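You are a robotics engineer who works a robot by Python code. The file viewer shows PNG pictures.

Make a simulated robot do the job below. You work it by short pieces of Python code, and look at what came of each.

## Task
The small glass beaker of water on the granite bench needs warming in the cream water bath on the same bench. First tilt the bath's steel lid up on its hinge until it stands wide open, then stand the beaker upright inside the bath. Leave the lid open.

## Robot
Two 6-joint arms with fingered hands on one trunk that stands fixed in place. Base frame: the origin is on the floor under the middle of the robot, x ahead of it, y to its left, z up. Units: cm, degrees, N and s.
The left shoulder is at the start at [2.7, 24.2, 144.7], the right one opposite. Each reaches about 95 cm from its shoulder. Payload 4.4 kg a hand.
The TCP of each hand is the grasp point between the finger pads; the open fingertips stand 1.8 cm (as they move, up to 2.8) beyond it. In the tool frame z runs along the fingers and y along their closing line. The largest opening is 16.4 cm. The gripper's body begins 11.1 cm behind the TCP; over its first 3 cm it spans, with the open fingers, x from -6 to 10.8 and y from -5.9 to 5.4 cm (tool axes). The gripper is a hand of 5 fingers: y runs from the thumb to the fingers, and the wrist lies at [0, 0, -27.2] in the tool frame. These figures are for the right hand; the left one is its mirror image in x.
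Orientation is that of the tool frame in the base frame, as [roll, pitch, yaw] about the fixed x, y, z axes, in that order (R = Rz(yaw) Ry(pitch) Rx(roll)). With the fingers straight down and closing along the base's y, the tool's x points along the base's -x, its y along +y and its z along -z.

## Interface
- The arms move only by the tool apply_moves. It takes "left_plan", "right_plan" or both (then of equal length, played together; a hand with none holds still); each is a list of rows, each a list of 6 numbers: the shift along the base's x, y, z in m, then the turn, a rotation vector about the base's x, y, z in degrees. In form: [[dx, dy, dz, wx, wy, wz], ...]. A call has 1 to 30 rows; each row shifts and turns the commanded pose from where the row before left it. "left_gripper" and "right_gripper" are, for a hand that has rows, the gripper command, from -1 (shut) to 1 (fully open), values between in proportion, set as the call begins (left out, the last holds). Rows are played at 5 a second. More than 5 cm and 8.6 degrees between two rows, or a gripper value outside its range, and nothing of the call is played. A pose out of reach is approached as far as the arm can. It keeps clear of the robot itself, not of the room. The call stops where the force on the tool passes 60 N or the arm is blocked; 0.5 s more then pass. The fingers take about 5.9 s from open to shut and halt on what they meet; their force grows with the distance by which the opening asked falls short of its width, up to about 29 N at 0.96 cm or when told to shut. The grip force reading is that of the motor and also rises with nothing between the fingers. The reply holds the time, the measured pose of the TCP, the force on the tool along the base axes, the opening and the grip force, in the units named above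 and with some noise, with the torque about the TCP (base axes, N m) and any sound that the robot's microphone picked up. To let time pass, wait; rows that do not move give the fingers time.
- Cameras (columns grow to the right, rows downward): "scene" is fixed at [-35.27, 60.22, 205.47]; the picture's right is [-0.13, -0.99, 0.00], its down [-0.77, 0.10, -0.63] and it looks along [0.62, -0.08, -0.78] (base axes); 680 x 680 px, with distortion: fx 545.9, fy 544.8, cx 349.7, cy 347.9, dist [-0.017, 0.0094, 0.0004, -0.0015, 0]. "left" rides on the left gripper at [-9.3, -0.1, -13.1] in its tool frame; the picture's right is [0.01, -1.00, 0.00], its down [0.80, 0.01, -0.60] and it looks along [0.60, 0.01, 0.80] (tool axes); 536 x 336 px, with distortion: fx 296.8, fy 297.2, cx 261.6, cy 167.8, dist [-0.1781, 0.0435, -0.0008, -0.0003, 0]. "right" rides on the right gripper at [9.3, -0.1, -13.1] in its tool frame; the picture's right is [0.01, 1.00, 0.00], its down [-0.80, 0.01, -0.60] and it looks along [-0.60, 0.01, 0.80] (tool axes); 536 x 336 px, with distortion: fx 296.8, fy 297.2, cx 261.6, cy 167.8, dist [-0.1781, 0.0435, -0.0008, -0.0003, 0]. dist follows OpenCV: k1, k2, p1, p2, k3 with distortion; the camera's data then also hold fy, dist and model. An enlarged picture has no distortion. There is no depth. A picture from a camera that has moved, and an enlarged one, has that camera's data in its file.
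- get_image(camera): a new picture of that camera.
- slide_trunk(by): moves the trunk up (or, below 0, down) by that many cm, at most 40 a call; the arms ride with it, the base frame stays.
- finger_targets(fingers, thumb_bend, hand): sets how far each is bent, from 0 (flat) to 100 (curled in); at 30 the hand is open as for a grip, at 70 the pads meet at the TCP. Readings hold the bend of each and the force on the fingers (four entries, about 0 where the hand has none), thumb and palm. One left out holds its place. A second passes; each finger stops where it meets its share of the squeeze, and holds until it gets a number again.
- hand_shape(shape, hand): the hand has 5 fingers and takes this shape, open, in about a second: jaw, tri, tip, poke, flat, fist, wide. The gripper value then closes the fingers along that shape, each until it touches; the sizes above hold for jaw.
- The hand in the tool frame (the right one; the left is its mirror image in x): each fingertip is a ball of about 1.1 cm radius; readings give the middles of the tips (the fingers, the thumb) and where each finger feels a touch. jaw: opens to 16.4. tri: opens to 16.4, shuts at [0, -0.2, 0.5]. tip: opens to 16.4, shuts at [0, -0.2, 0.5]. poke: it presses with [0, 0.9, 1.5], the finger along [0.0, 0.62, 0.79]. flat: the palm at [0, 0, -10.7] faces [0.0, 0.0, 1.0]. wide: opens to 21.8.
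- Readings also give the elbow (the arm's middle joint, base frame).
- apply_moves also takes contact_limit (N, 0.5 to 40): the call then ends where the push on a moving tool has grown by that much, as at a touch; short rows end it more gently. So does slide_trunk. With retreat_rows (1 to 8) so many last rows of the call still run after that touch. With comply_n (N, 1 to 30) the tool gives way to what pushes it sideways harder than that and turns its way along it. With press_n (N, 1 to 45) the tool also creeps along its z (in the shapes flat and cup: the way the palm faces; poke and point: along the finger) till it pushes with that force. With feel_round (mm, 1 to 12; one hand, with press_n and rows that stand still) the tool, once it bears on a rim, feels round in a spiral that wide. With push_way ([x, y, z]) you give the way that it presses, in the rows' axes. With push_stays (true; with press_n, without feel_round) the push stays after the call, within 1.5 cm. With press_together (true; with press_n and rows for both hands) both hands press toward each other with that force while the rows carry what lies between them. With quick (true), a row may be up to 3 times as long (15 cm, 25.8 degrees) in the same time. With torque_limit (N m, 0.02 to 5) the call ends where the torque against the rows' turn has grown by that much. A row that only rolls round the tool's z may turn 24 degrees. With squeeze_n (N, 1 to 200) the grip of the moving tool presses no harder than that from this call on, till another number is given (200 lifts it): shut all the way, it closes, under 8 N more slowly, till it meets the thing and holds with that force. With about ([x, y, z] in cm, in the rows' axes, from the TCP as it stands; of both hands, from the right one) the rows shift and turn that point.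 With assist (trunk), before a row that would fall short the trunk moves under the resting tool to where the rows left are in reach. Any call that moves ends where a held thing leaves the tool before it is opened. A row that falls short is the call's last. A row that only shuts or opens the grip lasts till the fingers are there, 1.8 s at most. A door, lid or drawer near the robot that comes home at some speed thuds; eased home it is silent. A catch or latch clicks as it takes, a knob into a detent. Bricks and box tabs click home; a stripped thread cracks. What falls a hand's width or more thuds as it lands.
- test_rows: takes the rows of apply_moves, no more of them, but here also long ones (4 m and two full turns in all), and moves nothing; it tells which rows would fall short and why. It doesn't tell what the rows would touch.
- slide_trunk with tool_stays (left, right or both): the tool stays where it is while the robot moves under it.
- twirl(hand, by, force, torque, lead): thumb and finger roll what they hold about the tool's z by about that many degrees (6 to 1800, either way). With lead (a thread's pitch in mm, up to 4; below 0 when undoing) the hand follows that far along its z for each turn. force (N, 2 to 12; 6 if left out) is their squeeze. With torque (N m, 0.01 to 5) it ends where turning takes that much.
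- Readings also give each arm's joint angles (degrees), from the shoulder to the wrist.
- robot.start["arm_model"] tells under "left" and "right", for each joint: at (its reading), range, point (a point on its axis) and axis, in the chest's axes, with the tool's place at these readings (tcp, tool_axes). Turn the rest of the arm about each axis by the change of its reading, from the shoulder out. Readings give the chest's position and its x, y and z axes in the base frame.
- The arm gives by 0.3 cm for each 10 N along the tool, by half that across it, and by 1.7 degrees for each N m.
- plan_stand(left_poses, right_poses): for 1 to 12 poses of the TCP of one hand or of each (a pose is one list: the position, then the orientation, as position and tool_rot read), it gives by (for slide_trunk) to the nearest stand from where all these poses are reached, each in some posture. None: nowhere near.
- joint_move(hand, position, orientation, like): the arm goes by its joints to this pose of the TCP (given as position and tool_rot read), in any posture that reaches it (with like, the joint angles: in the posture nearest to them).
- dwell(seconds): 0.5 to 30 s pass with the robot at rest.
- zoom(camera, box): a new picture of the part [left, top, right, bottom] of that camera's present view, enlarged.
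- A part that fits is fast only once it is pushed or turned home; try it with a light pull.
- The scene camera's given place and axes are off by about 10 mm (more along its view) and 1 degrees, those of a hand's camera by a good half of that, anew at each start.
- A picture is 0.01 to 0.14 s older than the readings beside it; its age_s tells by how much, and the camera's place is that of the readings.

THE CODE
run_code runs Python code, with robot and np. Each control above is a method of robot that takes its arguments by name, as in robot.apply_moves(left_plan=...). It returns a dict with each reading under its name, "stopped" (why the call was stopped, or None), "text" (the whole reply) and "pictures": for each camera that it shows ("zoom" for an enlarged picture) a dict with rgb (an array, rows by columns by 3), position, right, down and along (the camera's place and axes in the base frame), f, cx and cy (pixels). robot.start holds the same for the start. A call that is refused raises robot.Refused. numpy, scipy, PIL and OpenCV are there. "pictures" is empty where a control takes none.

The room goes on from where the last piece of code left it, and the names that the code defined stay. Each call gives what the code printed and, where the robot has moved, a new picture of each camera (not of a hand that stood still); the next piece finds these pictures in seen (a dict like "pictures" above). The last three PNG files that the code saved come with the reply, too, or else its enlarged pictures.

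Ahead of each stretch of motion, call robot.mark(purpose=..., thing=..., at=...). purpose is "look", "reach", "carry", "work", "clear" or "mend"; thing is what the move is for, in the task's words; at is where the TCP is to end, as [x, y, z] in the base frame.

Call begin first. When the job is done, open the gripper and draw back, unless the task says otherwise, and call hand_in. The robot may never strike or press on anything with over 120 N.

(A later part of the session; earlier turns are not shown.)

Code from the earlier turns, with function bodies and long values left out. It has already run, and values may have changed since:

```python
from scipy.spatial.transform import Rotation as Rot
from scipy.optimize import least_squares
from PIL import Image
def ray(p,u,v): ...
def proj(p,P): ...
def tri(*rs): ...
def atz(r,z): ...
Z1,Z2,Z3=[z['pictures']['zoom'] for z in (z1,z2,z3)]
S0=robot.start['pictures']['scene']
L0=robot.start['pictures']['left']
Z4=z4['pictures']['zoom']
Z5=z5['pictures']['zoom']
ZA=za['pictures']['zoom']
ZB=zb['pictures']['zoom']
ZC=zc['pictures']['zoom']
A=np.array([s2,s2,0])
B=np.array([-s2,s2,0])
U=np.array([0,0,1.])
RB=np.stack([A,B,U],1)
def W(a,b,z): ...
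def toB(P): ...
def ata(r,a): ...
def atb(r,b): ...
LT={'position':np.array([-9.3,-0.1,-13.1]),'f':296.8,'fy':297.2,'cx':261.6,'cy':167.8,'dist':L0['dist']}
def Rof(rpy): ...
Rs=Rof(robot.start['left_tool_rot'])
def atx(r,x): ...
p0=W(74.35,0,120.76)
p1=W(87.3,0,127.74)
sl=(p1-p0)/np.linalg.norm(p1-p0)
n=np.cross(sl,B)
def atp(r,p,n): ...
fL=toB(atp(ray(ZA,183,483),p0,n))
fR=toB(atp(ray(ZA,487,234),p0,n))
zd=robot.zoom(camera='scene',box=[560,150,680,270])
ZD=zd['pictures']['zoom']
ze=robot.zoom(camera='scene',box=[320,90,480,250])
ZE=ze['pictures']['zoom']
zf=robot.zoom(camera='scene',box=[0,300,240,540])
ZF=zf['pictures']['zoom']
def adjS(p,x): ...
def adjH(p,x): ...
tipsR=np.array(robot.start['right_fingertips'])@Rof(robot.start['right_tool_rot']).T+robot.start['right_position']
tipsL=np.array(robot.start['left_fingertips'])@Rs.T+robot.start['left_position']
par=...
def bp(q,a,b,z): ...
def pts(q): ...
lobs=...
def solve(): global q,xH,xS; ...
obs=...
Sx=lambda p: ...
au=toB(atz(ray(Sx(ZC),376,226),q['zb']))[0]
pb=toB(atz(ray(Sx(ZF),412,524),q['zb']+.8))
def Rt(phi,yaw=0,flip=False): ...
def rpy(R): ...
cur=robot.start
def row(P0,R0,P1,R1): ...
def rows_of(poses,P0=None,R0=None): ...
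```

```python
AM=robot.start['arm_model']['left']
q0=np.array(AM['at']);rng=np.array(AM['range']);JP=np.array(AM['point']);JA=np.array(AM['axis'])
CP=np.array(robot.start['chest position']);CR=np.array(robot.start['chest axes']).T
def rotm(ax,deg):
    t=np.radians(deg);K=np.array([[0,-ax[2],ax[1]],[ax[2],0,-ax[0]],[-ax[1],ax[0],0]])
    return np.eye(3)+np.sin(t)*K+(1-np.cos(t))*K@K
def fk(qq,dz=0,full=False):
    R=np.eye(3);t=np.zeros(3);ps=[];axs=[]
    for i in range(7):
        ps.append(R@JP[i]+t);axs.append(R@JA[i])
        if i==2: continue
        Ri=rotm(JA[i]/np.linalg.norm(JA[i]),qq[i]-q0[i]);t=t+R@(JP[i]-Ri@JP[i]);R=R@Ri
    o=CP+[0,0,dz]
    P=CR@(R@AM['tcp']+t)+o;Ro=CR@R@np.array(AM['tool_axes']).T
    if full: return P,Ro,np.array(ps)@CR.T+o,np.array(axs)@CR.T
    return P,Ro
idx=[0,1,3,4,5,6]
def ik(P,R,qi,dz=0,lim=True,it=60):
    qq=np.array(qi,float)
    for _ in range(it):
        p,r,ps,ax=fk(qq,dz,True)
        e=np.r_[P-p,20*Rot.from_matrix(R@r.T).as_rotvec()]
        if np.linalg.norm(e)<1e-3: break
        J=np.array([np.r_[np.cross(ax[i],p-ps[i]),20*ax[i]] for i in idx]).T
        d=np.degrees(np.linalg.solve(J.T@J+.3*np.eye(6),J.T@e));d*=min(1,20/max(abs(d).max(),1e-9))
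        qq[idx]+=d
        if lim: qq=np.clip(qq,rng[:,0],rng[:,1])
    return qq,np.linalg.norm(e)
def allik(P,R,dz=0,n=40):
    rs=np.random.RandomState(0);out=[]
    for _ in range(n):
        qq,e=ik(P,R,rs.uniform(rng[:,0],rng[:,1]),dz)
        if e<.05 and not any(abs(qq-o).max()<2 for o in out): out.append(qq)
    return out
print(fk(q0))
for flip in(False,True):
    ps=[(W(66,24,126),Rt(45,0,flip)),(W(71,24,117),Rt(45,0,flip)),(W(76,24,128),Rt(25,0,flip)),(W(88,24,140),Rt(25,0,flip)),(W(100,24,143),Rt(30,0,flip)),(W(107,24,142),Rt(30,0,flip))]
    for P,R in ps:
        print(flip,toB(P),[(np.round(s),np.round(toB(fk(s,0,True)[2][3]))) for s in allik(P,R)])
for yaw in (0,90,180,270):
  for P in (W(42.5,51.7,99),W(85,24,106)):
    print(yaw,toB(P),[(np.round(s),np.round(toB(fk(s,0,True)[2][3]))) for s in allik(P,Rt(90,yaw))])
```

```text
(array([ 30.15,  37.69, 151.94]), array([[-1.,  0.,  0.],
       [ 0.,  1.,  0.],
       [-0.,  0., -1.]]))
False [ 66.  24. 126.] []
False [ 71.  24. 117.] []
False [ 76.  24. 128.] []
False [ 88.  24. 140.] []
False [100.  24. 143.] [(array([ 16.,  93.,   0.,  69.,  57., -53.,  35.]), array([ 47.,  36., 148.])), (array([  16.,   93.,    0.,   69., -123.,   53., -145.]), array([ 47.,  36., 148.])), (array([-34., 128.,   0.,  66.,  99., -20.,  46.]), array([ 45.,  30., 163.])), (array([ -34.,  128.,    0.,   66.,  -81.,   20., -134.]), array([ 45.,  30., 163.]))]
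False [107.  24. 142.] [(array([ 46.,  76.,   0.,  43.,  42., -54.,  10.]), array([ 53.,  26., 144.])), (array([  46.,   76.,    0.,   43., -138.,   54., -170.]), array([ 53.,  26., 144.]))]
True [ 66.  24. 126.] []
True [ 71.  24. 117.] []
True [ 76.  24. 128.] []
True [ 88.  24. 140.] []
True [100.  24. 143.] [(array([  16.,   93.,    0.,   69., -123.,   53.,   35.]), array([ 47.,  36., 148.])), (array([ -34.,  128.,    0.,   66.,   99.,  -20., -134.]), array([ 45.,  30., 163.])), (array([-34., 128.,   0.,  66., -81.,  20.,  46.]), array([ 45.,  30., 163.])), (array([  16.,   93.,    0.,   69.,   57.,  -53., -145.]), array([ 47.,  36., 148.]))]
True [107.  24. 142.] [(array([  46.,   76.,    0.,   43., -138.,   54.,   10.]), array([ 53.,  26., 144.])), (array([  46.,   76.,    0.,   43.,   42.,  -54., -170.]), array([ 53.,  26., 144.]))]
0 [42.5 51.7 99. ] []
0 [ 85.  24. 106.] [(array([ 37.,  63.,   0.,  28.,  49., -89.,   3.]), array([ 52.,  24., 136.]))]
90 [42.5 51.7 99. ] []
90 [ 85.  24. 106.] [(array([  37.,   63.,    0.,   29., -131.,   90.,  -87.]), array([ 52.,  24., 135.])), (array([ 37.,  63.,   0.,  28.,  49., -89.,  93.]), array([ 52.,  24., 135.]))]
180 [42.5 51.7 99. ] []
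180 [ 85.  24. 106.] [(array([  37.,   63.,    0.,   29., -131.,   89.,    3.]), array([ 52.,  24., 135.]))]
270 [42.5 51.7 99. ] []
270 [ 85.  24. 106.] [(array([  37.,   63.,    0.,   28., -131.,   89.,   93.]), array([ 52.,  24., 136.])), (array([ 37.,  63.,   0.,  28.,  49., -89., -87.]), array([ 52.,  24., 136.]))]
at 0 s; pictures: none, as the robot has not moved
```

```python
def Rh(phi,psi,flip=True):
    f,s=np.radians([phi,psi])
    z=np.cos(s)*(A*np.cos(f)-U*np.sin(f))+np.sin(s)*B;y=A*np.sin(f)+U*np.cos(f)
    if flip:y=-y
    return np.stack([np.cross(y,z),y,z],1)
H=np.array([100.8,116.0])
def lidp(u,w,th):
    c,s=np.cos(np.radians(th)),np.sin(np.radians(th));return H+np.array([u*c+w*s,-u*s+w*c])
def W2(p,b=24.4): return W(p[0],b,p[1])
def key(psi):
    out=[]
    for th,phi,ty in[(0,45,-9.6),(20,38,-9.6),(30,32,-6),(40,27,-2.7)]:
        R=Rh(phi,psi);out.append((W2(lidp(-21.6,6.6,th))-R@[0,ty,.5],R))
    for th,phi,zz in[(60,28,-4),(80,30,-2.5),(105,32,-2)]:
        R=Rh(phi,psi);out.append((W2(lidp(-26.5,0,th))-R@[0,-1,zz],R))
    return out
for dz in (0,4):
  for psi in (15,25,35,45):
    print('dz',dz,'psi',psi)
    for P,R in key(psi):
        s,e=ik(P,R,[10,70,0,80,-130,60,30],dz);print('   ',toB(P),np.round(s),round(e,1),np.round(toB(fk(s,dz,True)[2][3])))
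```

```text
dz 0 psi 15
    [ 72.07  24.27 116.15] [ -39.  115.    0.  124. -140.   61.  112.] 5.7 [ 45.  36. 157.]
    [ 76.47  24.27 122.32] [ -36.  120.    0.  122. -138.   61.  113.] 8.2 [ 45.  34. 160.]
    [ 81.8   24.27 127.68] [ -34.  123.    0.  115. -138.   58.  112.] 7.7 [ 45.  33. 161.]
    [ 86.84  24.27 132.75] [ -33.  126.    0.  106. -139.   54.  111.] 5.7 [ 45.  31. 162.]
    [ 90.49  25.44 136.25] [  -1.   96.    0.   99. -142.   71.   71.] 4.7 [ 45.  38. 148.]
    [ 97.79  25.05 140.02] [  19.   86.    0.   78. -146.   70.   48.] 0.0 [ 48.  35. 144.]
    [108.77  24.92 139.73] [  61.   67.    0.   28. -164.   54.   18.] 2.6 [ 55.  19. 146.]
dz 0 psi 25
    [ 72.09  24.19 116.13] [ -18.   85.    0.  122. -151.   94.   86.] 0.0 [ 42.  42. 141.]
    [ 76.49  24.19 122.3 ] [ -19.   97.    0.  119. -147.   87.   94.] 0.0 [ 44.  40. 149.]
    [ 81.83  24.19 127.67] [ -13.   97.    0.  112. -149.   85.   89.] 0.0 [ 44.  40. 149.]
    [ 86.87  24.19 132.74] [  -3.   92.    0.  104. -155.   85.   79.] 0.0 [ 45.  39. 146.]
    [ 90.28  26.09 136.36] [   2.   94.    0.   96. -150.   81.   72.] 0.0 [ 46.  38. 147.]
    [ 97.66  25.46 140.1 ] [  29.   77.    0.   75. -164.   82.   44.] 0.0 [ 51.  30. 140.]
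    [108.67  25.25 139.79] [  71.   62.    0.   19. -164.   56.   26.] 13.5 [ 55.  15. 148.]
dz 0 psi 35
    [ 72.12  24.11 116.1 ] [  -5.   64.    0.  117. -164.  113.   68.] 3.1 [ 42.  38. 129.]
    [ 76.53  24.11 122.28] [  -1.   71.    0.  115. -164.  110.   70.] 2.1 [ 44.  38. 133.]
    [ 81.87  24.11 127.64] [   5.   74.    0.  108. -164.  106.   67.] 3.4 [ 46.  36. 135.]
    [ 86.91  24.11 132.72] [  12.   73.    0.  100. -164.  101.   63.] 5.9 [ 48.  34. 136.]
    [ 89.97  26.69 136.53] [  16.   78.    0.   92. -164.   96.   59.] 2.7 [ 48.  34. 139.]
    [ 97.47  25.83 140.21] [  37.   69.    0.   72. -164.   90.   41.] 9.6 [ 52.  26. 138.]
    [108.52  25.55 139.88] [  75.   59.    0.   20. -164.   65.   36.] 24.9 [ 55.  12. 149.]
dz 0 psi 45
    [ 72.16  24.05 116.06] [   3.   52.    0.  115. -164.  115.   56.] 15.0 [ 41.  32. 123.]
    [ 76.57  24.05 122.24] [   8.   58.    0.  111. -164.  115.   57.] 13.6 [ 44.  32. 126.]
    [ 81.91  24.05 127.61] [  14.   62.    0.  104. -164.  115.   55.] 13.7 [ 47.  31. 129.]
    [ 86.96  24.05 132.69] [  21.   63.    0.   97. -164.  112.   52.] 15.5 [ 49.  29. 131.]
    [ 89.58  27.23 136.74] [  24.   69.    0.   89. -164.  106.   51.] 12.1 [ 50.  29. 135.]
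    [ 97.23  26.17 140.35] [  43.   62.    0.   70. -164.   98.   38.] 18.5 [ 53.  21. 137.]
    [108.33  25.81 140.  ] [  83.   54.    0.   14. -164.   72.   35.] 31.4 [ 54.   8. 152.]
dz 4 psi 15
    [ 72.07  24.27 116.15] [ -34.   97.    0.  122. -151.   70.  101.] 0.0 [ 42.  42. 153.]
    [ 76.47  24.27 122.32] [ -27.   96.    0.  120. -150.   73.   98.] 3.0 [ 43.  41. 152.]
    [ 81.8   24.27 127.68] [ -33.  114.    0.  114. -147.   61.  110.] 4.7 [ 44.  36. 161.]
    [ 86.84  24.27 132.75] [ -28.  112.    0.  106. -150.   60.  106.] 3.3 [ 44.  37. 160.]
    [ 90.49  25.44 136.25] [ -24.  114.    0.   97. -141.   54.   95.] 2.3 [ 44.  36. 162.]
    [ 97.79  25.05 140.02] [  15.   84.    0.   79. -149.   68.   52.] 0.0 [ 48.  35. 146.]
    [108.77  24.92 139.73] [  55.   66.    0.   31. -164.   52.   21.] 1.7 [ 54.  20. 147.]
dz 4 psi 25
    [ 72.09  24.19 116.13] [ -16.   72.    0.  119. -162.   96.   78.] 0.0 [ 40.  42. 137.]
    [ 76.49  24.19 122.3 ] [ -14.   81.    0.  117. -159.   92.   83.] 0.0 [ 42.  41. 143.]
    [ 81.83  24.19 127.67] [  -9.   84.    0.  111. -160.   89.   82.] 0.0 [ 44.  40. 145.]
    [ 86.87  24.19 132.74] [  -2.   84.    0.  104. -162.   86.   77.] 0.0 [ 45.  39. 145.]
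    [ 90.28  26.09 136.36] [   1.   88.    0.   96. -156.   81.   71.] 0.0 [ 46.  38. 147.]
    [ 97.66  25.46 140.1 ] [  25.   75.    0.   76. -164.   80.   48.] 0.7 [ 50.  31. 142.]
    [108.67  25.25 139.79] [  64.   61.    0.   23. -164.   55.   29.] 12.1 [ 55.  15. 149.]
dz 4 psi 35
    [ 72.12  24.11 116.1 ] [  -6.   57.    0.  115. -164.  110.   65.] 7.6 [ 40.  37. 129.]
    [ 76.53  24.11 122.28] [  -2.   64.    0.  113. -164.  109.   67.] 6.5 [ 42.  37. 133.]
    [ 81.87  24.11 127.64] [   3.   68.    0.  107. -164.  104.   67.] 7.0 [ 45.  36. 135.]
    [ 86.91  24.11 132.72] [  10.   69.    0.  100. -164.  100.   64.] 8.5 [ 47.  34. 137.]
    [ 89.97  26.69 136.53] [  13.   75.    0.   92. -164.   95.   61.] 4.8 [ 48.  34. 141.]
    [ 97.47  25.83 140.21] [  33.   67.    0.   73. -164.   89.   45.] 10.0 [ 52.  26. 140.]
    [108.52  25.55 139.88] [  74.   57.    0.   16. -164.   61.   37.] 24.0 [ 55.  11. 152.]
dz 4 psi 45
    [ 72.16  24.05 116.06] [   1.   47.    0.  113. -164.  115.   55.] 17.2 [ 39.  31. 124.]
    [ 76.57  24.05 122.24] [   6.   53.    0.  111. -164.  115.   57.] 16.0 [ 43.  31. 128.]
    [ 81.91  24.05 127.61] [  11.   58.    0.  104. -164.  115.   56.] 15.8 [ 46.  30. 131.]
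    [ 86.96  24.05 132.69] [  18.   60.    0.   97. -164.  111.   54.] 17.2 [ 48.  28. 133.]
    [ 89.58  27.23 136.74] [  21.   66.    0.   90. -164.  105.   53.] 13.4 [ 49.  30. 137.]
    [ 97.23  26.17 140.35] [  39.   61.    0.   70. -164.   97.   42.] 18.6 [ 53.  22. 139.]
    [108.33  25.81 140.  ] [  82.   53.    0.   10. -164.   68.   38.] 31.2 [ 54.   8. 155.]
at 0 s; pictures: none, as the robot has not moved
```

```python
def Rg(tilt,az,sgn=1):
    # tool z leans by tilt from straight down toward azimuth az (base frame); closing line horizontal
    t,a=np.radians([tilt,az]);h=np.array([np.cos(a),np.sin(a),0])
    z=h*np.sin(t)-U*np.cos(t);y=sgn*np.cross(U,h)
    return np.stack([np.cross(y,z),y,z],1)
for dz in (0,4):
  for tilt in (0,15,30):
    for az in (45,90,135,180):
        print(dz,tilt,az,'pick',[np.round(s) for s in allik(W(42.5,51.7,97.5),Rg(tilt,az),dz,14)],'| place',[np.round(s) for s in allik(W(86,24,106),Rg(tilt,az),dz,14)])
```

```text
0 0 45 pick [] | place [array([  49.,   62.,    0.,   10., -139.,   84.,  -95.]), array([ 49.,  62.,   0.,  10.,  41., -84.,  85.])]
0 0 90 pick [] | place [array([  49.,   62.,    0.,   10., -139.,   84.,  -50.]), array([ 49.,  62.,   0.,  10.,  41., -84., 130.])]
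0 0 135 pick [] | place [array([  49.,   62.,    0.,   10., -139.,   84.,   -5.])]
0 0 180 pick [] | place [array([  49.,   62.,    0.,   10., -139.,   84.,   40.]), array([  49.,   62.,    0.,   10.,   41.,  -84., -140.])]
0 15 45 pick [] | place [array([  13.,   69.,    0.,   60., -119.,   77.,  -69.]), array([ 13.,  69.,   0.,  60.,  61., -77., 111.])]
0 15 90 pick [] | place [array([ 23.,  63.,   0.,  54.,  43., -87., 155.]), array([  23.,   63.,    0.,   54., -137.,   87.,  -25.])]
0 15 135 pick [] | place [array([  45.,   57.,    0.,   23., -154.,   89.,    6.])]
0 15 180 pick [] | place []
0 30 45 pick [] | place [array([  -4.,   74.,    0.,   78., -123.,   58.,  -51.]), array([ -4.,  74.,   0.,  78.,  57., -58., 129.])]
0 30 90 pick [] | place [array([ 16.,  60.,   0.,  69.,  28., -87., 166.]), array([  16.,   60.,    0.,   69., -152.,   87.,  -14.])]
0 30 135 pick [] | place []
0 30 180 pick [array([ -65.,   92.,    0.,   96.,   89.,  -57., -101.])] | place []
4 0 45 pick [] | place []
4 0 90 pick [] | place []
4 0 135 pick [] | place []
4 0 180 pick [] | place []
4 15 45 pick [] | place [array([  13.,   65.,    0.,   56., -122.,   73.,  -71.]), array([ 13.,  65.,   0.,  56.,  58., -73., 109.])]
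4 15 90 pick [] | place [array([ 23.,  60.,   0.,  50.,  41., -83., 154.]), array([  23.,   60.,    0.,   50., -139.,   83.,  -26.])]
4 15 135 pick [] | place []
4 15 180 pick [] | place []
4 30 45 pick [] | place [array([  -3.,   68.,    0.,   75., -128.,   56.,  -54.]), array([ -3.,  68.,   0.,  75.,  52., -56., 126.])]
4 30 90 pick [] | place [array([  16.,   56.,    0.,   65., -155.,   83.,  -14.]), array([ 16.,  56.,   0.,  65.,  25., -83., 166.])]
4 30 135 pick [array([ -64.,   77.,    0.,  110., -138.,   61.,   66.])] | place []
4 30 180 pick [array([ -53.,   77.,    0.,   92.,   75.,  -69., -103.])] | place []
at 0 s; pictures: none, as the robot has not moved
```

```python
RR=Rof(robot.start['right_tool_rot']);PR=np.array(robot.start['right_position'])
for n_,p,x in[('pip',(256,483),5.5),('mcp',(372,368),5.0),('dip',(186,545),4.3),('tip',(152,585),4.3),('thumb pip',(522,406),1.3),('thumb dip',(502,455),0)]:
    print(n_,RR.T@(atp(ray(Sx(ZD),*p),PR+RR[:,0]*x,RR[:,0])-PR))
R1=Rh(48,25);P1=W2(lidp(-21.6,6.6,0))-R1@[0,-9.6,.5]-W(1,0,0)*8+U*5
for dz in (0,4.2):
  s,e=ik(P1,R1,[-16,72,0,119,18,-96,-102],dz);print(dz,toB(P1),s,e)
  for t in np.linspace(0,1,11):
    p,r,ps,_=fk(q0+(s-q0)*t,dz,True);print('  ',p,toB(p),r[:,2],ps[3])
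```

```text
pip [ 5.5   7.25 -6.13]
mcp [  5.     3.93 -11.66]
dip [ 4.3   8.33 -1.64]
tip [4.3  9.12 0.68]
thumb pip [ 1.3  -7.65 -5.44]
thumb dip [ 0.   -9.2  -1.37]
0 [ 63.76  24.19 121.51] [-25.23 112.     0.   137.59  54.39 -91.8  -67.49] 3.602217867323878
   [ 30.15  37.69 151.94] [ 47.97   5.33 151.94] [ 0.  0. -1.] [ -1.63  44.22 173.65]
   [ 36.45  31.39 148.66] [ 47.97  -3.58 148.66] [ 0.15 -0.27 -0.95] [  0.33  45.8  172.7 ]
   [ 42.26  26.26 147.59] [ 48.45 -11.31 147.59] [ 0.31 -0.48 -0.82] [  2.07  47.36 171.48]
   [ 47.91  23.86 147.73] [ 50.76 -17.01 147.73] [ 0.48 -0.6  -0.64] [  3.54  48.89 170.03]
   [ 53.17  25.   147.56] [ 55.28 -19.92 147.56] [ 0.67 -0.57 -0.48] [  4.74  50.37 168.38]
   [ 57.14  29.54 145.69] [ 61.3  -19.51 145.69] [ 0.83 -0.42 -0.38] [  5.63  51.78 166.57]
   [ 58.56  36.51 141.43] [ 67.22 -15.59 141.43] [ 0.91 -0.17 -0.38] [  6.19  53.11 164.64]
   [ 56.27  44.37 135.14] [ 71.16  -8.41 135.14] [ 0.87  0.12 -0.47] [  6.43  54.35 162.62]
   [ 49.78  51.52 128.17] [ 71.63   1.23 128.17] [ 0.7   0.39 -0.6 ] [  6.33  55.47 160.57]
   [ 39.62  56.74 122.43] [ 68.14  12.11 122.43] [ 0.4   0.6  -0.69] [  5.89  56.47 158.53]
   [ 27.35  59.49 119.7 ] [ 61.41  22.73 119.7 ] [ 0.04  0.72 -0.69] [  5.13  57.34 156.53]
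4.2 [ 63.76  24.19 121.51] [-38.03 120.97   0.   135.36  46.69 -78.21 -58.42] 1.2822386632399834
   [ 30.15  37.69 156.14] [ 47.97   5.33 156.14] [ 0.  0. -1.] [ -1.63  44.22 177.85]
   [ 35.98  32.22 152.21] [ 48.22  -2.66 152.21] [ 0.12 -0.23 -0.96] [  0.63  45.36 177.25]
   [ 41.36  27.71 149.79] [ 48.85  -9.65 149.79] [ 0.25 -0.43 -0.87] [  2.68  46.53 176.37]
   [ 46.6   25.38 148.24] [ 50.9  -15.   148.24] [ 0.4  -0.54 -0.74] [  4.48  47.72 175.23]
   [ 51.48  25.96 146.55] [ 54.76 -18.04 146.55] [ 0.57 -0.55 -0.61] [  6.    48.92 173.89]
   [ 55.22  29.57 143.76] [ 59.96 -18.14 143.76] [ 0.73 -0.43 -0.53] [  7.21  50.11 172.37]
   [ 56.72  35.66 139.38] [ 65.32 -14.89 139.38] [ 0.82 -0.22 -0.52] [  8.09  51.28 170.74]
   [ 54.88  43.14 133.68] [ 69.31  -8.3  133.68] [ 0.82  0.04 -0.58] [  8.64  52.41 169.02]
   [ 49.13  50.67 127.69] [ 70.57   1.09 127.69] [ 0.69  0.32 -0.66] [  8.86  53.49 167.29]
   [ 39.76  57.   122.88] [ 68.42  12.19 122.88] [ 0.44  0.55 -0.71] [  8.73  54.49 165.57]
   [ 27.98  61.23 120.71] [ 63.08  23.51 120.71] [ 0.11  0.72 -0.68] [  8.29  55.41 163.92]
at 0 s; pictures: none, as the robot has not moved
```

```python
def wrist_margin(P,R,dz):
    w=P-27.2*R[:,2];o=CP+[0,0,dz];wc=CR.T@(w-o)
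    d=wc-JP[0];ax=JA[0];h=d@ax;rho=np.linalg.norm(d-h*ax)
    return rho
seed=[-50,75,0,95,60,-65,-100]
for dz in (0,4.2):
  for tilt in (20,25,30,35,40):
    line=[]
    for az in (120,135,150,165,180,195):
        s,e=ik(W(42.5,51.7,97),Rg(tilt,az),seed,dz);s3,e3=ik(W(42.5,51.7,100),Rg(tilt,az),s,dz)
        line.append('%d:%s%s'%(az,np.round(s[[0,1,3]]).astype(int) if e<.05 else '-', '+' if e3<.05 else ''))
    print(dz,tilt,'  '.join(line))
for psi in (25,30,35):
  for back in (5,8):
    R1=Rh(48,psi);P1=W2(lidp(-21.6,6.6,0))-R1@[0,-9.6,.5+back]
    print(psi,back,toB(P1),ik(P1,R1,[-16,72,0,119,18,-96,-102],4.2))
```

```text
0 20 120:-  135:-  150:-  165:-  180:-  195:-
0 25 120:-  135:-  150:-  165:-  180:-  195:-
0 30 120:-  135:-  150:-  165:-  180:[-63  90  96]  195:[-59  87  89]
0 35 120:-  135:-  150:[-63  86 109]  165:[-59  85 102]  180:[-55  83  94]  195:[-51  81  85]+
0 40 120:-  135:[-61  77 115]  150:[-56  78 109]+  165:[-52  79 101]+  180:[-48  78  92]+  195:[-44  76  82]+
4.2 20 120:-  135:-  150:-  165:[-66  83  99]  180:[-63  82  94]  195:[-61  81  89]
4.2 25 120:-  135:-  150:[-63  80 104]  165:[-60  80  99]  180:[-57  79  93]  195:[-55  78  86]+
4.2 30 120:-  135:[-62  74 109]  150:[-58  75 104]  165:[-55  76  98]+  180:[-51  76  91]+  195:[-49  75  83]+
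4.2 35 120:[-63  66 114]  135:[-58  69 110]+  150:[-53  70 104]+  165:[-49  71  97]+  180:[-46  72  89]+  195:[-43  71  80]+
4.2 40 120:[-59  60 114]+  135:[-53  63 110]+  150:[-48  65 103]+  165:[-44  67  95]+  180:[-40  68  86]+  195:[-37  68  76]+
25 5 [ 68.73  22.08 119.88] (array([ -14.37,   78.9 ,    0.  ,  126.47,   28.66, -102.24,  -96.76]), np.float64(5.22393085798905e-05))
25 8 [ 66.91  20.81 121.9 ] (array([ -12.56,   80.9 ,    0.  ,  130.62,   31.87, -106.54,  -94.18]), np.float64(0.00043547878509233705))
30 5 [ 68.88  21.65 119.72] (array([  -6.78,   65.83,    0.  ,  123.8 ,   16.82, -113.6 , -108.66]), np.float64(8.871131635544492e-05))
30 8 [ 67.14  20.15 121.65] (array([  -4.  ,   64.83,    0.  ,  127.73,   16.98, -115.  , -109.2 ]), np.float64(2.8224540825761637))
35 5 [ 69.05  21.25 119.52] (array([  -1.33,   56.2 ,    0.  ,  120.5 ,    4.3 , -115.  , -118.73]), np.float64(3.1572138472186797))
35 8 [ 67.41  19.52 121.35] (array([   1.91,   53.47,    0.  ,  124.49,    1.18, -115.  , -122.12]), np.float64(7.099592718482875))
at 0 s; pictures: none, as the robot has not moved
```

```python
def chain(tipy):
    # finger centre line (y,z) for a tip at |y|=tipy
    ts=np.linspace(-.4,1.3,60);best=None
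    def ch(t):
        an=np.radians([32-22.5*t,19-42*t,12-55*t]);L=np.array([7.2,4.3,2.8])
        return np.vstack([[3.5,-12.2],np.array([3.5,-12.2])+np.cumsum(np.stack([L*np.sin(an),L*np.cos(an)],1),0)])
    t=np.interp(-tipy,[-ch(t)[-1,0] for t in ts],ts);return ch(t)
def handpts(fy=9.3,ty=9.6,outer=None,body=True):
    out=[]
    for x,sg,y in[(-4.3,1,outer or fy),(-1.4,1,fy),(1.4,1,fy),(4.3,1,outer or fy),(0,-1,ty)]:
        c=chain(y)
        if sg<0:c=c-[0,.35]
        for i,rad in enumerate((1.35,1.2,1.1)):
            for t in np.linspace(0,1,6): p=c[i]+(c[i+1]-c[i])*t;out.append([x,sg*p[0],p[1],rad])
    if body:
        for x in(-4.5,0,4.5):
            for y in(-4.2,4):
                for z in(-12.5,-16): out.append([x,y,z,1.8])
        out.append([-9.3,0,-13.5,2.5]);out.append([0,0,-21,4.5]);out.append([0,0,-27.2,5.5])
    return np.array(out)
def boxd(P,lo,hi):
    d=np.maximum(np.array(lo)-P,P-np.array(hi));return np.linalg.norm(np.maximum(d,0),axis=1)+np.minimum(d.max(1),0)
hp=handpts()
for tgt,R1 in [((68,21.7,120.5),Rh(48,25)),((66,14,127),Rh(48,20)),((66,6,130),Rh(48,10)),((66,0,132),Rh(48,0))]:
    s,e=ik(W(*tgt),R1,[-16,72,0,119,18,-96,-102],4.2);cl=[];dev=[]
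    p0=fk(q0,4.2)[0];u=W(*tgt)-p0;Lu=np.linalg.norm(u);u/=Lu
    for t in np.linspace(0,1,21):
        p,r=fk(q0+(s-q0)*t,4.2);Pb=(hp[:,:3]@r.T+p)@RB
        cl.append(min((boxd(Pb,[70.7,5.7,90],[103,43,116])-hp[:,3]).min(),(boxd(Pb,[76,7,90],[103,42,125])-hp[:,3]).min()));dev.append(np.linalg.norm(p-p0-u*np.clip((p-p0)@u,0,Lu)))
    print(tgt,s,round(e,2),'clear',round(min(cl),1),'dev',round(max(dev),1))
```

```text
(68, 21.7, 120.5) [ -14.14   79.78    0.    128.08   29.75 -103.56  -95.57] 0.0 clear -0.5 dev 31.6
(66, 14, 127) [   3.42   72.78    0.    134.05   32.95 -115.   -101.54] 2.76 clear 4.7 dev 31.5
(66, 6, 130) [  16.39   62.52    0.    134.35   30.9  -115.   -108.88] 5.81 clear 9.1 dev 32.3
(66, 0, 132) [  21.79   59.6     0.    133.47   33.78 -115.   -109.6 ] 3.24 clear 12.5 dev 32.8
at 0 s; pictures: none, as the robot has not moved
```

```python
def checkj(sa,sb,dz=4.2):
    p0=fk(sa,dz)[0];p1=fk(sb,dz)[0];u=p1-p0;Lu=np.linalg.norm(u);u/=Lu;cl=[];dev=[];ps=[]
    for t in np.linspace(0,1,21):
        p,r=fk(sa+(sb-sa)*t,dz);Pb=(hp[:,:3]@r.T+p)@RB;ps.append(p)
        cl.append(min((boxd(Pb,[70.7,5.7,90],[103,43,116])-hp[:,3]).min(),(boxd(Pb,[78,7,90],[103,42,125])-hp[:,3]).min()));dev.append(np.linalg.norm(p-p0-u*np.clip((p-p0)@u,0,Lu)))
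    return round(min(cl),1),round(max(dev),1),round(np.linalg.norm(np.diff(ps,axis=0),axis=1).sum())
Rpre=Rh(48,24);Ppre=W(67.5,21.5,121)
spre,e=ik(Ppre,Rpre,[-16,72,0,119,18,-96,-102],4.2);print(spre,e)
for v in [(10,80,0,115,20,-40,-95),(10,85,0,120,20,-50,-95),(15,85,0,125,20,-60,-95),(5,88,0,125,15,-45,-90),(20,88,0,120,10,-45,-90),(10,88,0,122,0,-45,-90),(0,88,0,125,0,-45,-90)]:
    v=np.array(v,float);p,r,ps,_=fk(v,4.2,True);print(v,p,toB(p),r[:,2],'wrist',ps[5],checkj(q0,v),checkj(v,spre))
zg=robot.zoom(camera='scene',box=[360,180,480,330])
```

```text
[ -15.97   84.15    0.    129.56   33.   -101.06  -91.66] 0.00021512265161894564
[ 10.  80.   0. 115.  20. -40. -95.] [ 64.56  49.92 147.84] [ 80.95 -10.35 147.84] [ 0.99  0.13 -0.09] wrist [ 37.73  46.33 150.4 ] (np.float64(18.1), np.float64(21.4), 65) (np.float64(0.5), np.float64(6.3), 46)
[ 10.  85.   0. 120.  20. -50. -95.] [ 62.38  50.27 148.96] [ 79.66  -8.56 148.96] [ 0.96  0.23 -0.13] wrist [ 36.16  44.03 152.52] (np.float64(18.0), np.float64(22.4), 66) (np.float64(1.4), np.float64(5.5), 45)
[ 15.  85.   0. 125.  20. -60. -95.] [ 60.86  48.37 152.57] [ 77.24  -8.83 152.57] [ 0.95  0.28 -0.1 ] wrist [ 34.91  40.72 155.25] (np.float64(21.2), np.float64(23.0), 66) (np.float64(2.1), np.float64(5.7), 47)
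[  5.  88.   0. 125.  15. -45. -90.] [ 61.    45.8  147.88] [ 75.52 -10.75 147.88] [ 0.99  0.12 -0.11] wrist [ 34.17  42.47 150.79] (np.float64(18.8), np.float64(19.9), 58) (np.float64(1.6), np.float64(5.9), 45)
[ 20.  88.   0. 120.  10. -45. -90.] [ 62.44  46.28 164.58] [ 76.88 -11.43 164.58] [0.97 0.14 0.19] wrist [ 36.05  42.35 159.32] (np.float64(32.2), np.float64(19.1), 59) (np.float64(1.6), np.float64(8.8), 59)
[ 10.  88.   0. 122.   0. -45. -90.] [ 61.87  47.85 157.78] [ 77.59  -9.91 157.78] [0.97 0.17 0.15] wrist [ 35.43  43.1  153.58] (np.float64(25.5), np.float64(18.7), 57) (np.float64(1.1), np.float64(7.4), 52)
[  0.  88.   0. 125.   0. -45. -90.] [ 60.34  48.02 147.95] [ 76.62  -8.71 147.95] [ 0.98  0.17 -0.01] wrist [ 33.56  43.29 148.13] (np.float64(16.8), np.float64(19.0), 56) (np.float64(0.8), np.float64(5.9), 44)
at 0 s; pictures: 017_zoom.png
```

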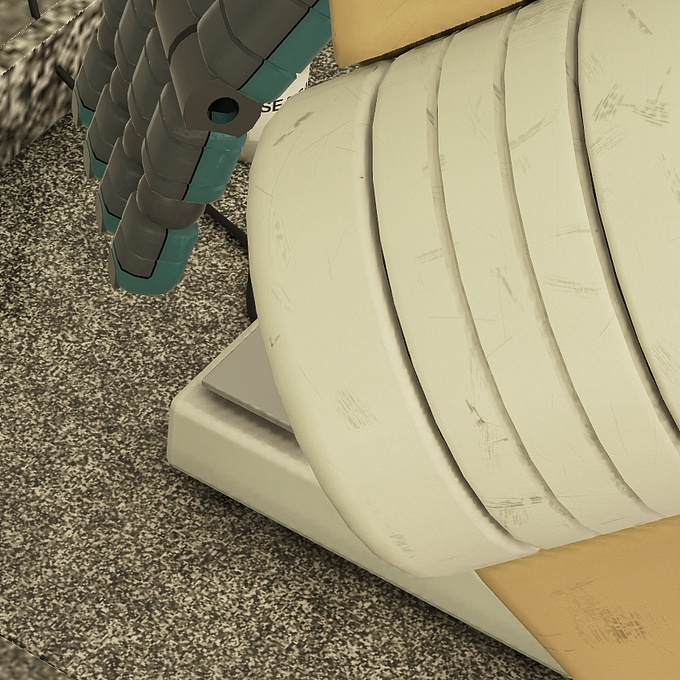

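```python
vj=np.array([3,86,0,125,4,-45,-90.]);pv,rv=fk(vj,4.2);print(pv,checkj(q0,vj))
robot.mark(purpose='reach',thing="the bath's steel lid",at=[float(v) for v in W(72,24.2,116)])
cur=robot.slide_trunk(by=4.2);print(cur['stopped'],cur['chest position'],cur['left_position'])
cur=robot.joint_move(hand='left',position=[float(v) for v in pv],orientation=[float(v) for v in rpy(rv)],like=[float(v) for v in vj])
print(cur['text'])
```

```text
[ 60.86  46.93 148.72] (np.float64(18.3), np.float64(19.1), 56)
None [0.8, 0.3, 148.73] [31.16, 38.14, 155.71]
t: 5.3
left_position: [61.22, 46.94, 148.46]
left_tool_rot: [-90.7, -7.5, -81.4]
left_contact_force: [0.4, 0.0, 0.1]
left_torque: [-0.03, 0.02, -0.01]
left_opening: 16.41
left_finger_force: 0.0
left_shape: jaw
left_bend: [30.0, 30.0]
left_finger forces: [0.0, 0.0, 0.0, 0.0, 0.0, 0.0]
left_fingertips: [[-4.29, 9.32, 0.63], [-1.38, 9.39, 0.55], [1.38, 9.22, 0.64], [4.25, 9.25, 0.57], [0.03, -9.74, 0.3]]
left_joint angles: [1.8, 88.0, 0.0, 126.2, 2.3, -45.4, -86.5]
left_elbow: [5.36, 59.81, 147.77]
right_position: [66.14, -24.2, 114.24]
right_tool_rot: [-179.7, -0.1, -179.9]
right_contact_force: [-0.6, 0.5, 0.9]
right_torque: [-0.02, -0.02, -0.02]
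right_opening: 16.37
right_finger_force: 0.2
right_shape: jaw
right_bend: [30.0, 30.0]
right_finger forces: [0.1, 0.0, 0.1, 0.1, 0.0, 0.0]
right_fingertips: [[4.29, 9.2, 0.64], [1.39, 9.24, 0.72], [-1.46, 9.29, 0.74], [-4.33, 9.24, 0.7], [0.0, -9.58, 0.39]]
right_joint angles: [54.6, 15.2, 0.0, 59.3, 17.3, -112.3, -81.5]
right_elbow: [34.18, -27.99, 132.18]
trunk travel left (down, up): [-74.0, 0.2]
chest position: [0.88, 0.4, 148.77]
chest axes: [[1.0, 0.0, -0.0056], [0.0, 1.0, -0.0022], [0.0056, 0.0022, 1.0]]
at 5 s; pictures: scene, right, left
```

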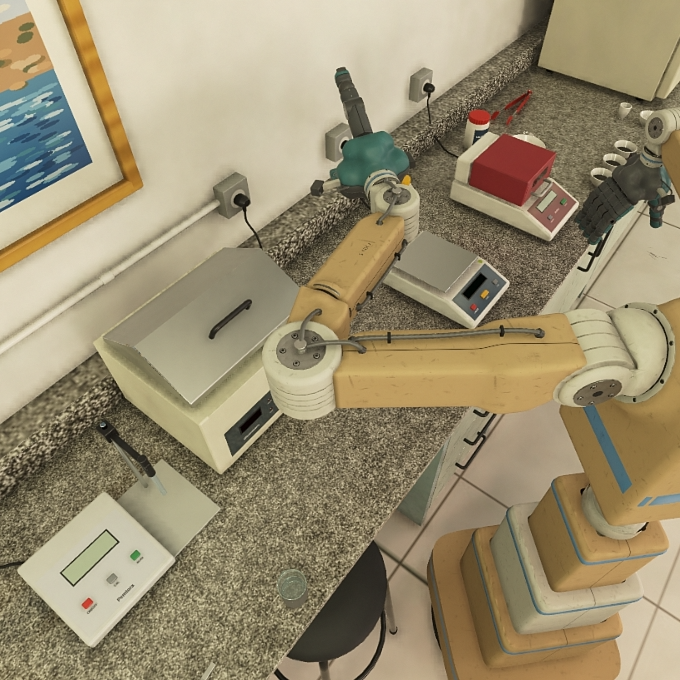

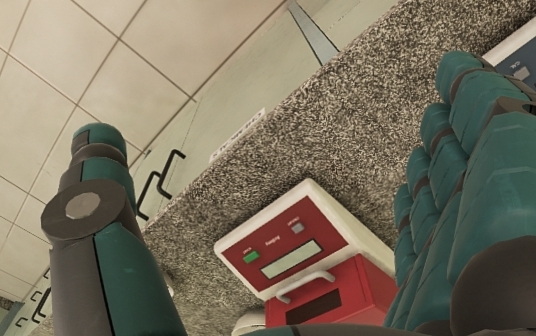

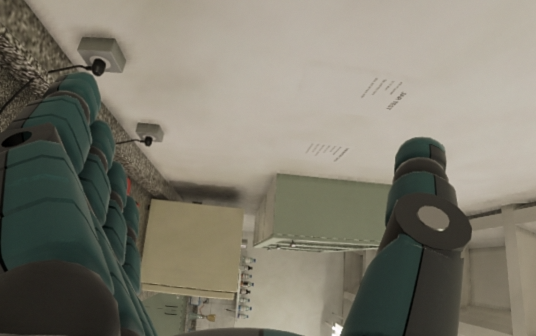

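```python
V1=dict(seen);cur1=cur
Hx=lambda p:adjH(p,xH)
P,e=tri(ray(Sx(seen['scene']),348,146),ray(Hx(seen['left']),98,67));print('plug',toB(P),e)
P,e=tri(ray(Sx(seen['scene']),326,135),ray(Hx(seen['left']),114,37));print('socket corner on wall',toB(P),e)
def pose(): return np.array(cur['left_position']),Rof(cur['left_tool_rot'])
def resample(dense,step=3.5,ang=6.5,ease=True):
    d=[0]
    for (p0,r0),(p1,r1) in zip(dense[:-1],dense[1:]):
        d.append(d[-1]+max(np.linalg.norm(p1-p0)/step,np.degrees(Rot.from_matrix(r1@r0.T).magnitude())/ang,1e-6))
    d=np.array(d);n=int(np.ceil(d[-1]))+(2 if ease else 0)
    w=np.ones(n)
    if ease and n>=4: w[[0,-1]]=.33;w[[1,-2]]=.7
    s=np.cumsum(w)/w.sum()*d[-1];s=np.minimum(s,d[-1])
    from scipy.spatial.transform import Slerp
    sl=Slerp(d,Rot.from_matrix([r for _,r in dense]));Ps=np.array([p for p,_ in dense])
    return [(np.array([np.interp(t,d,Ps[:,k]) for k in range(3)]),sl(t).as_matrix()) for t in s]
def track(poses,hp_=None,dz=4.2):
    s=np.array(cur['left_joint angles']);hp_=hp if hp_ is None else hp_
    for p,r in poses:
        s,e=ik(p,r,s,dz);Pb=(hp_[:,:3]@r.T+p)@RB
        print(toB(p),np.round(s),round(e,1),'body',round((boxd(Pb,[70.7,5.7,90],[103,43,116])-hp_[:,3]).min(),1),'handle',round((boxd(Pb,[78.4,19,90],[103,30,125])-hp_[:,3]).min(),1))
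sa=np.array(cur['left_joint angles']);P0,R0_=pose()
Rpre=Rh(48,25);Ppre=W(67.8,21.8,120.6);spre,e=ik(Ppre,Rpre,spre,4.2)
pa,ra=fk(sa,4.2);dR=Rot.from_matrix(R0_@ra.T).as_rotvec()
dense=[]
for t in np.linspace(0,1,41):
    p,r=fk(sa+(spre-sa)*t,4.2);bul=np.sin(np.pi*t**2)
    dense.append((p+(P0-pa)*(1-t)+bul*W(-1.5,-1,2),Rot.from_rotvec(dR*(1-t)).as_matrix()@r))
plan=resample(dense,4,7.5);track(plan);rows=rows_of(plan);print(len(rows));print(robot.test_rows(left_plan=rows)['text'])
```

```text
plug [111.46 -55.48 109.77] [np.float64(0.28483888912133065), np.float64(0.28483888912130384)]
socket corner on wall [117.2  -51.38 113.58] [np.float64(0.09542963336278845), np.float64(0.09542963336278205)]
[ 76.88  -9.34 147.59] [  3.  84.   0. 124.   5. -46. -92.] 0.0 body 23.9 handle 23.9
[ 77.6   -7.69 145.72] [  2.  84.   0. 125.   6. -50. -92.] 0.0 body 21.5 handle 22.3
[ 78.25  -5.23 143.03] [  1.  84.   0. 125.   9. -56. -92.] 0.0 body 17.9 handle 20.2
[ 78.46  -2.66 140.36] [ -1.  84.   0. 126.  11. -62. -92.] 0.0 body 14.4 handle 17.8
[ 78.21  -0.02 137.78] [ -2.  84.   0. 127.  14. -67. -92.] 0.0 body 11.3 handle 14.8
[ 77.53   2.66 135.32] [ -3.  84.   0. 128.  16. -73. -92.] 0.0 body 8.9 handle 11.9
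[ 76.47   5.36 133.01] [ -4.  84.   0. 129.  19. -79. -92.] 0.0 body 7.0 handle 9.9
[ 75.15   8.06 130.84] [ -6.  84.   0. 130.  22. -85. -92.] 0.0 body 5.3 handle 8.9
[ 73.68  10.76 128.76] [ -7.  84.   0. 130.  25. -90. -92.] 0.0 body 3.4 handle 9.4
[ 72.17  13.46 126.73] [ -9.  84.   0. 131.  27. -94. -92.] 0.0 body 2.7 handle 9.6
[ 70.69  16.19 124.69] [-11.  84.   0. 130.  29. -97. -92.] 0.0 body 3.6 handle 6.4
[ 69.26  18.94 122.66] [ -13.   82.    0.  130.   30. -100.  -93.] 0.0 body 5.3 handle 3.8
[ 68.27  20.88 121.25] [ -14.   81.    0.  129.   30. -102.  -94.] 0.0 body 6.5 handle 2.9
[ 67.8  21.8 120.6] [ -15.   81.    0.  129.   30. -103.  -95.] 0.0 body 7.1 handle 2.7
14
every row is in reach
left fingertips at the last pose, as now bent (base frame): [[23.7, 60.8, 115.6], [26.2, 59.5, 114.7], [28.5, 58.3, 113.8], [30.9, 57.0, 112.8], [37.3, 68.6, 127.1]]
at 5 s; pictures: scene
```

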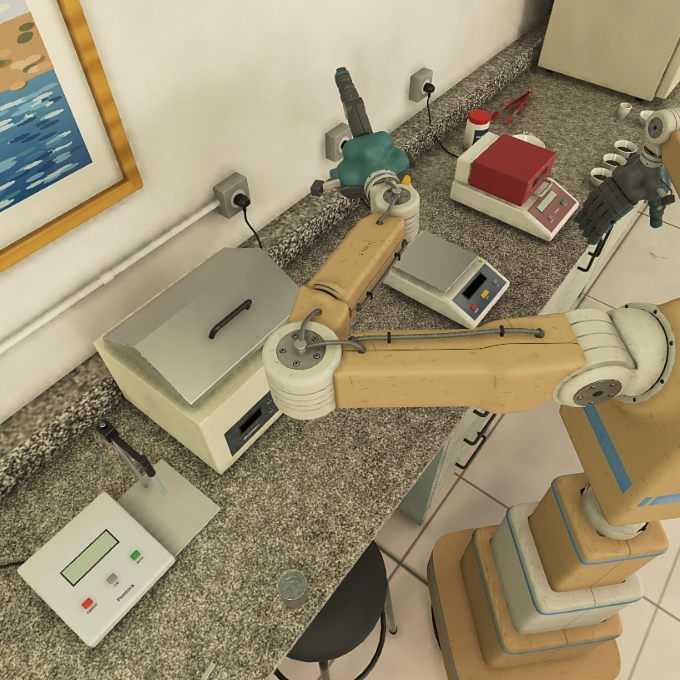

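```python
def show(c):
    print('t',c['t'],'stopped',c['stopped'],'posB',toB(c['left_position']),'rot',c['left_tool_rot'],'F(B)',toB(c['left_contact_force']),'T',c['left_torque'])
    print(' open',c['left_opening'],'bend',c['left_bend'],'ff',c['left_finger forces'],'grip',c['left_finger_force'],'q',c['left_joint angles'],'chest z',c['chest position'][2])
    T=np.array(c['left_fingertips'])@Rof(c['left_tool_rot']).T+c['left_position'];print(' tips tool',c['left_fingertips']);print(' tips B',(T@RB).round(1).tolist())
    known=set(robot.start)
    print({k:v for k,v in c.items() if k not in known})
cur=robot.apply_moves(left_plan=rows);show(cur)
y1=robot.zoom(camera='left',box=[268,0,536,200])['pictures']['zoom']
y2=robot.zoom(camera='scene',box=[180,270,330,420])['pictures']['zoom']
y3=robot.zoom(camera='left',box=[80,60,400,260])['pictures']['zoom']
```

```text
t 9.2 stopped None posB [ 67.66  22.01 120.87] rot [-135.2, 18.8, -27.5] F(B) [-0.14  0.57  0.7 ] T [0.03, 0.03, -0.01]
 open 16.41 bend [30.0, 30.0] ff [0.0, 0.0, 0.1, 0.0, 0.1, 0.1] grip 0.1 q [-17.2, 85.6, 0.0, 130.5, 33.6, -101.8, -90.0] chest z 148.75
 tips tool [[-4.29, 9.32, 0.63], [-1.38, 9.39, 0.55], [1.38, 9.22, 0.64], [4.25, 9.25, 0.57], [0.03, -9.74, 0.3]]
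 tips B [[59.9, 26.2, 115.6], [60.6, 23.5, 114.7], [61.6, 21.1, 113.8], [62.3, 18.4, 112.9], [75.1, 22.1, 127.2]]
{"left joints allow a turn about the tool's z of": [80.0, -260.0]}
at 9 s; pictures: scene, left, 024_zoom.png, 025_zoom.png, 026_zoom.png
```

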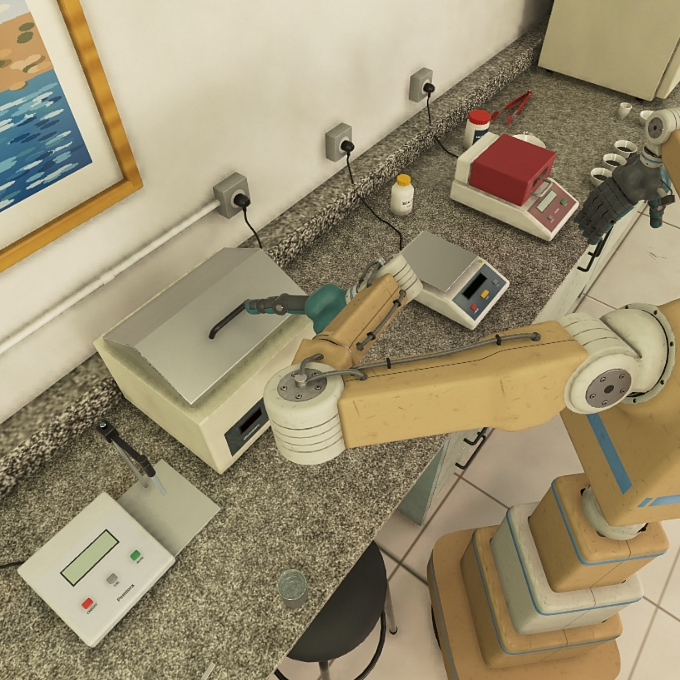

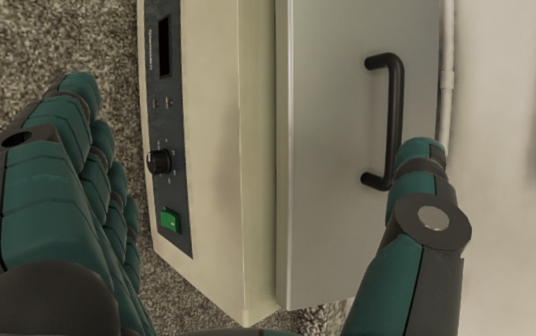

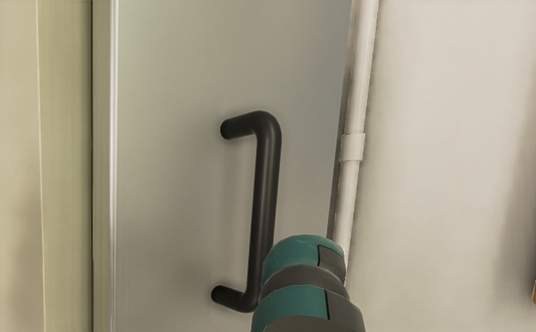

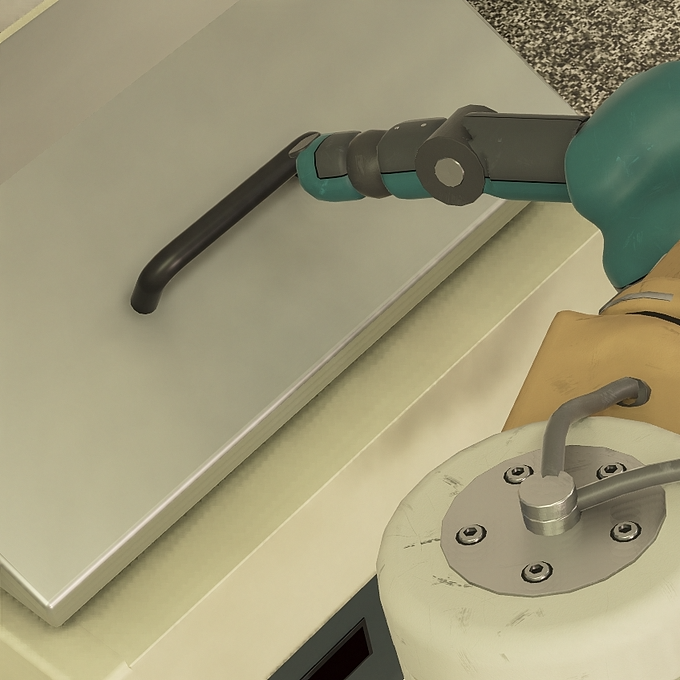

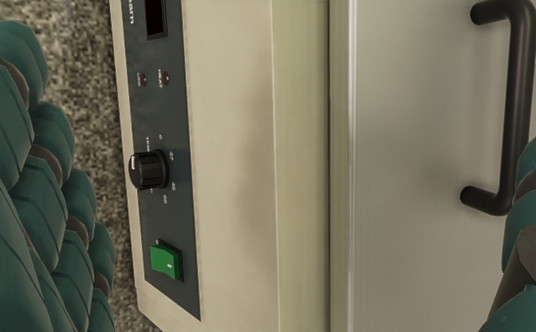

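```python
V2=dict(seen);L2=seen['left']
from PIL import ImageDraw
def overlay(p,Ps,name,scale=2,cam=None):
    im=Image.fromarray(p['rgb']).resize((p['rgb'].shape[1]*scale,p['rgb'].shape[0]*scale),Image.LANCZOS);d=ImageDraw.Draw(im)
    for u,v in proj(cam or p,Ps):
        u=(u+.5)*scale;v=(v+.5)*scale
        if abs(u)<5000 and abs(v)<5000: d.ellipse([u-2,v-2,u+2,v+2],fill=(255,0,0))
    im.save(name)
P=pts(q)
for n_ in('footL','footR','barL','barR'):print(n_,proj(Hx(y1),P[n_]))
for n_ in('led1','led2','d1','d2'):print(n_,proj(Hx(y3),P[n_]))
for n_ in('TR','BR','lf0R','lf1R'):print(n_,proj(Hx(L2),P[n_]))
obs+=[('H',y1,'footL',227,130,.1),('H',y1,'footR',218,294,.1),('H',y1,'barL',269,120,.2),('H',y3,'led1',167,78,.1),('H',y3,'led2',144,79,.1),('H',L2,'TR',245,328,.25),('H',L2,'BR',153,251,.3),('H',L2,'lf1R',288,310,.15),('H',L2,'lf0R',277,303,.2)]
lobs+=[('H',y1,'barL','barR',267,170,.06),('H',y1,'barL','barR',261.5,240,.06),('S',ZA,'barL','barR',350,297,.06),('H',y1,'lf1L','lf1R',115,20,.12)]
solve();P=pts(q)
print({k:toB(P[k]) for k in('barL','barR','footL','lf0L','lf1L','lb1L','ridL')})
overlay(y1,list(P.values())+[(P['barL']+P['barR'])/2],'o1.png',2,Hx(y1))
T=np.array(cur['left_fingertips'])@Rof(cur['left_tool_rot']).T+cur['left_position']
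overlay(y2,list(P.values())+list(T),'o2.png',1,Sx(y2))
```

```text
footL [[243.07 112.99]]
footR [[230.73 286.06]]
barL [[297.82  97.13]]
barR [[278.48 300.49]]
led1 [[168.9   65.95]]
led2 [[146.24  68.22]]
d1 [[172.01  19.81]]
d2 [[150.36  25.64]]
TR [[250.11 330.7 ]]
BR [[154.71 248.77]]
lf0R [[279.76 300.38]]
lf1R [[294.02 309.2 ]]
13.406694796636923 [ 0.07 -0.13 -0.99 -0.11  0.68  0.03] [ 0.25 -0.26 -0.5   0.26  0.28 -0.09]
{'af': (71.15, 0.18), 'bc': (24.09, 0.12), 'zt': (114.99, 0.31), 'hw': (18.89, 0.15), 'dep': (32.66, 0.36), 'hb': (21.6, 0.33), 'yaw': (-0.13, 0.18), 'lf': (3.74, 0.11), 'lb': (30.52, 0.26), 'lw': (17.44, 0.11), 'sk': (1.8, 0.16), 'rh': (8.8, 0.21), 'fa': (10.06, 0.16), 'fz': (5.13, 0.18), 'hl': (5.05, 0.06), 'ba': (8.76, 0.17), 'bz': (8.24, 0.19), 'ka': (42.53, 0.14), 'kb': (51.71, 0.23), 'kz': (98.71, 0.52), 'zb': (91.7, 0.63), 'l1b': (2.0, 0.08), 'l1z': (-12.25, 0.23), 'l2z': (-16.1, 0.25), 'db': (4.85, 0.11), 'd1': (-11.39, 0.28), 'd2': (-14.83, 0.29), 'ea': (37.24, 0.16)}
{'barL': array([ 79.92,  29.12, 123.23]), 'barR': array([ 79.9 ,  19.02, 123.23]), 'footL': array([ 81.22,  29.12, 120.12]), 'lf0L': array([ 74.93,  41.52, 114.99]), 'lf1L': array([ 74.93,  41.52, 116.79]), 'lb1L': array([101.71,  41.47, 116.79]), 'ridL': array([ 88.32,  41.5 , 123.79])}
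at 9 s; pictures: o1.png, o2.png
```

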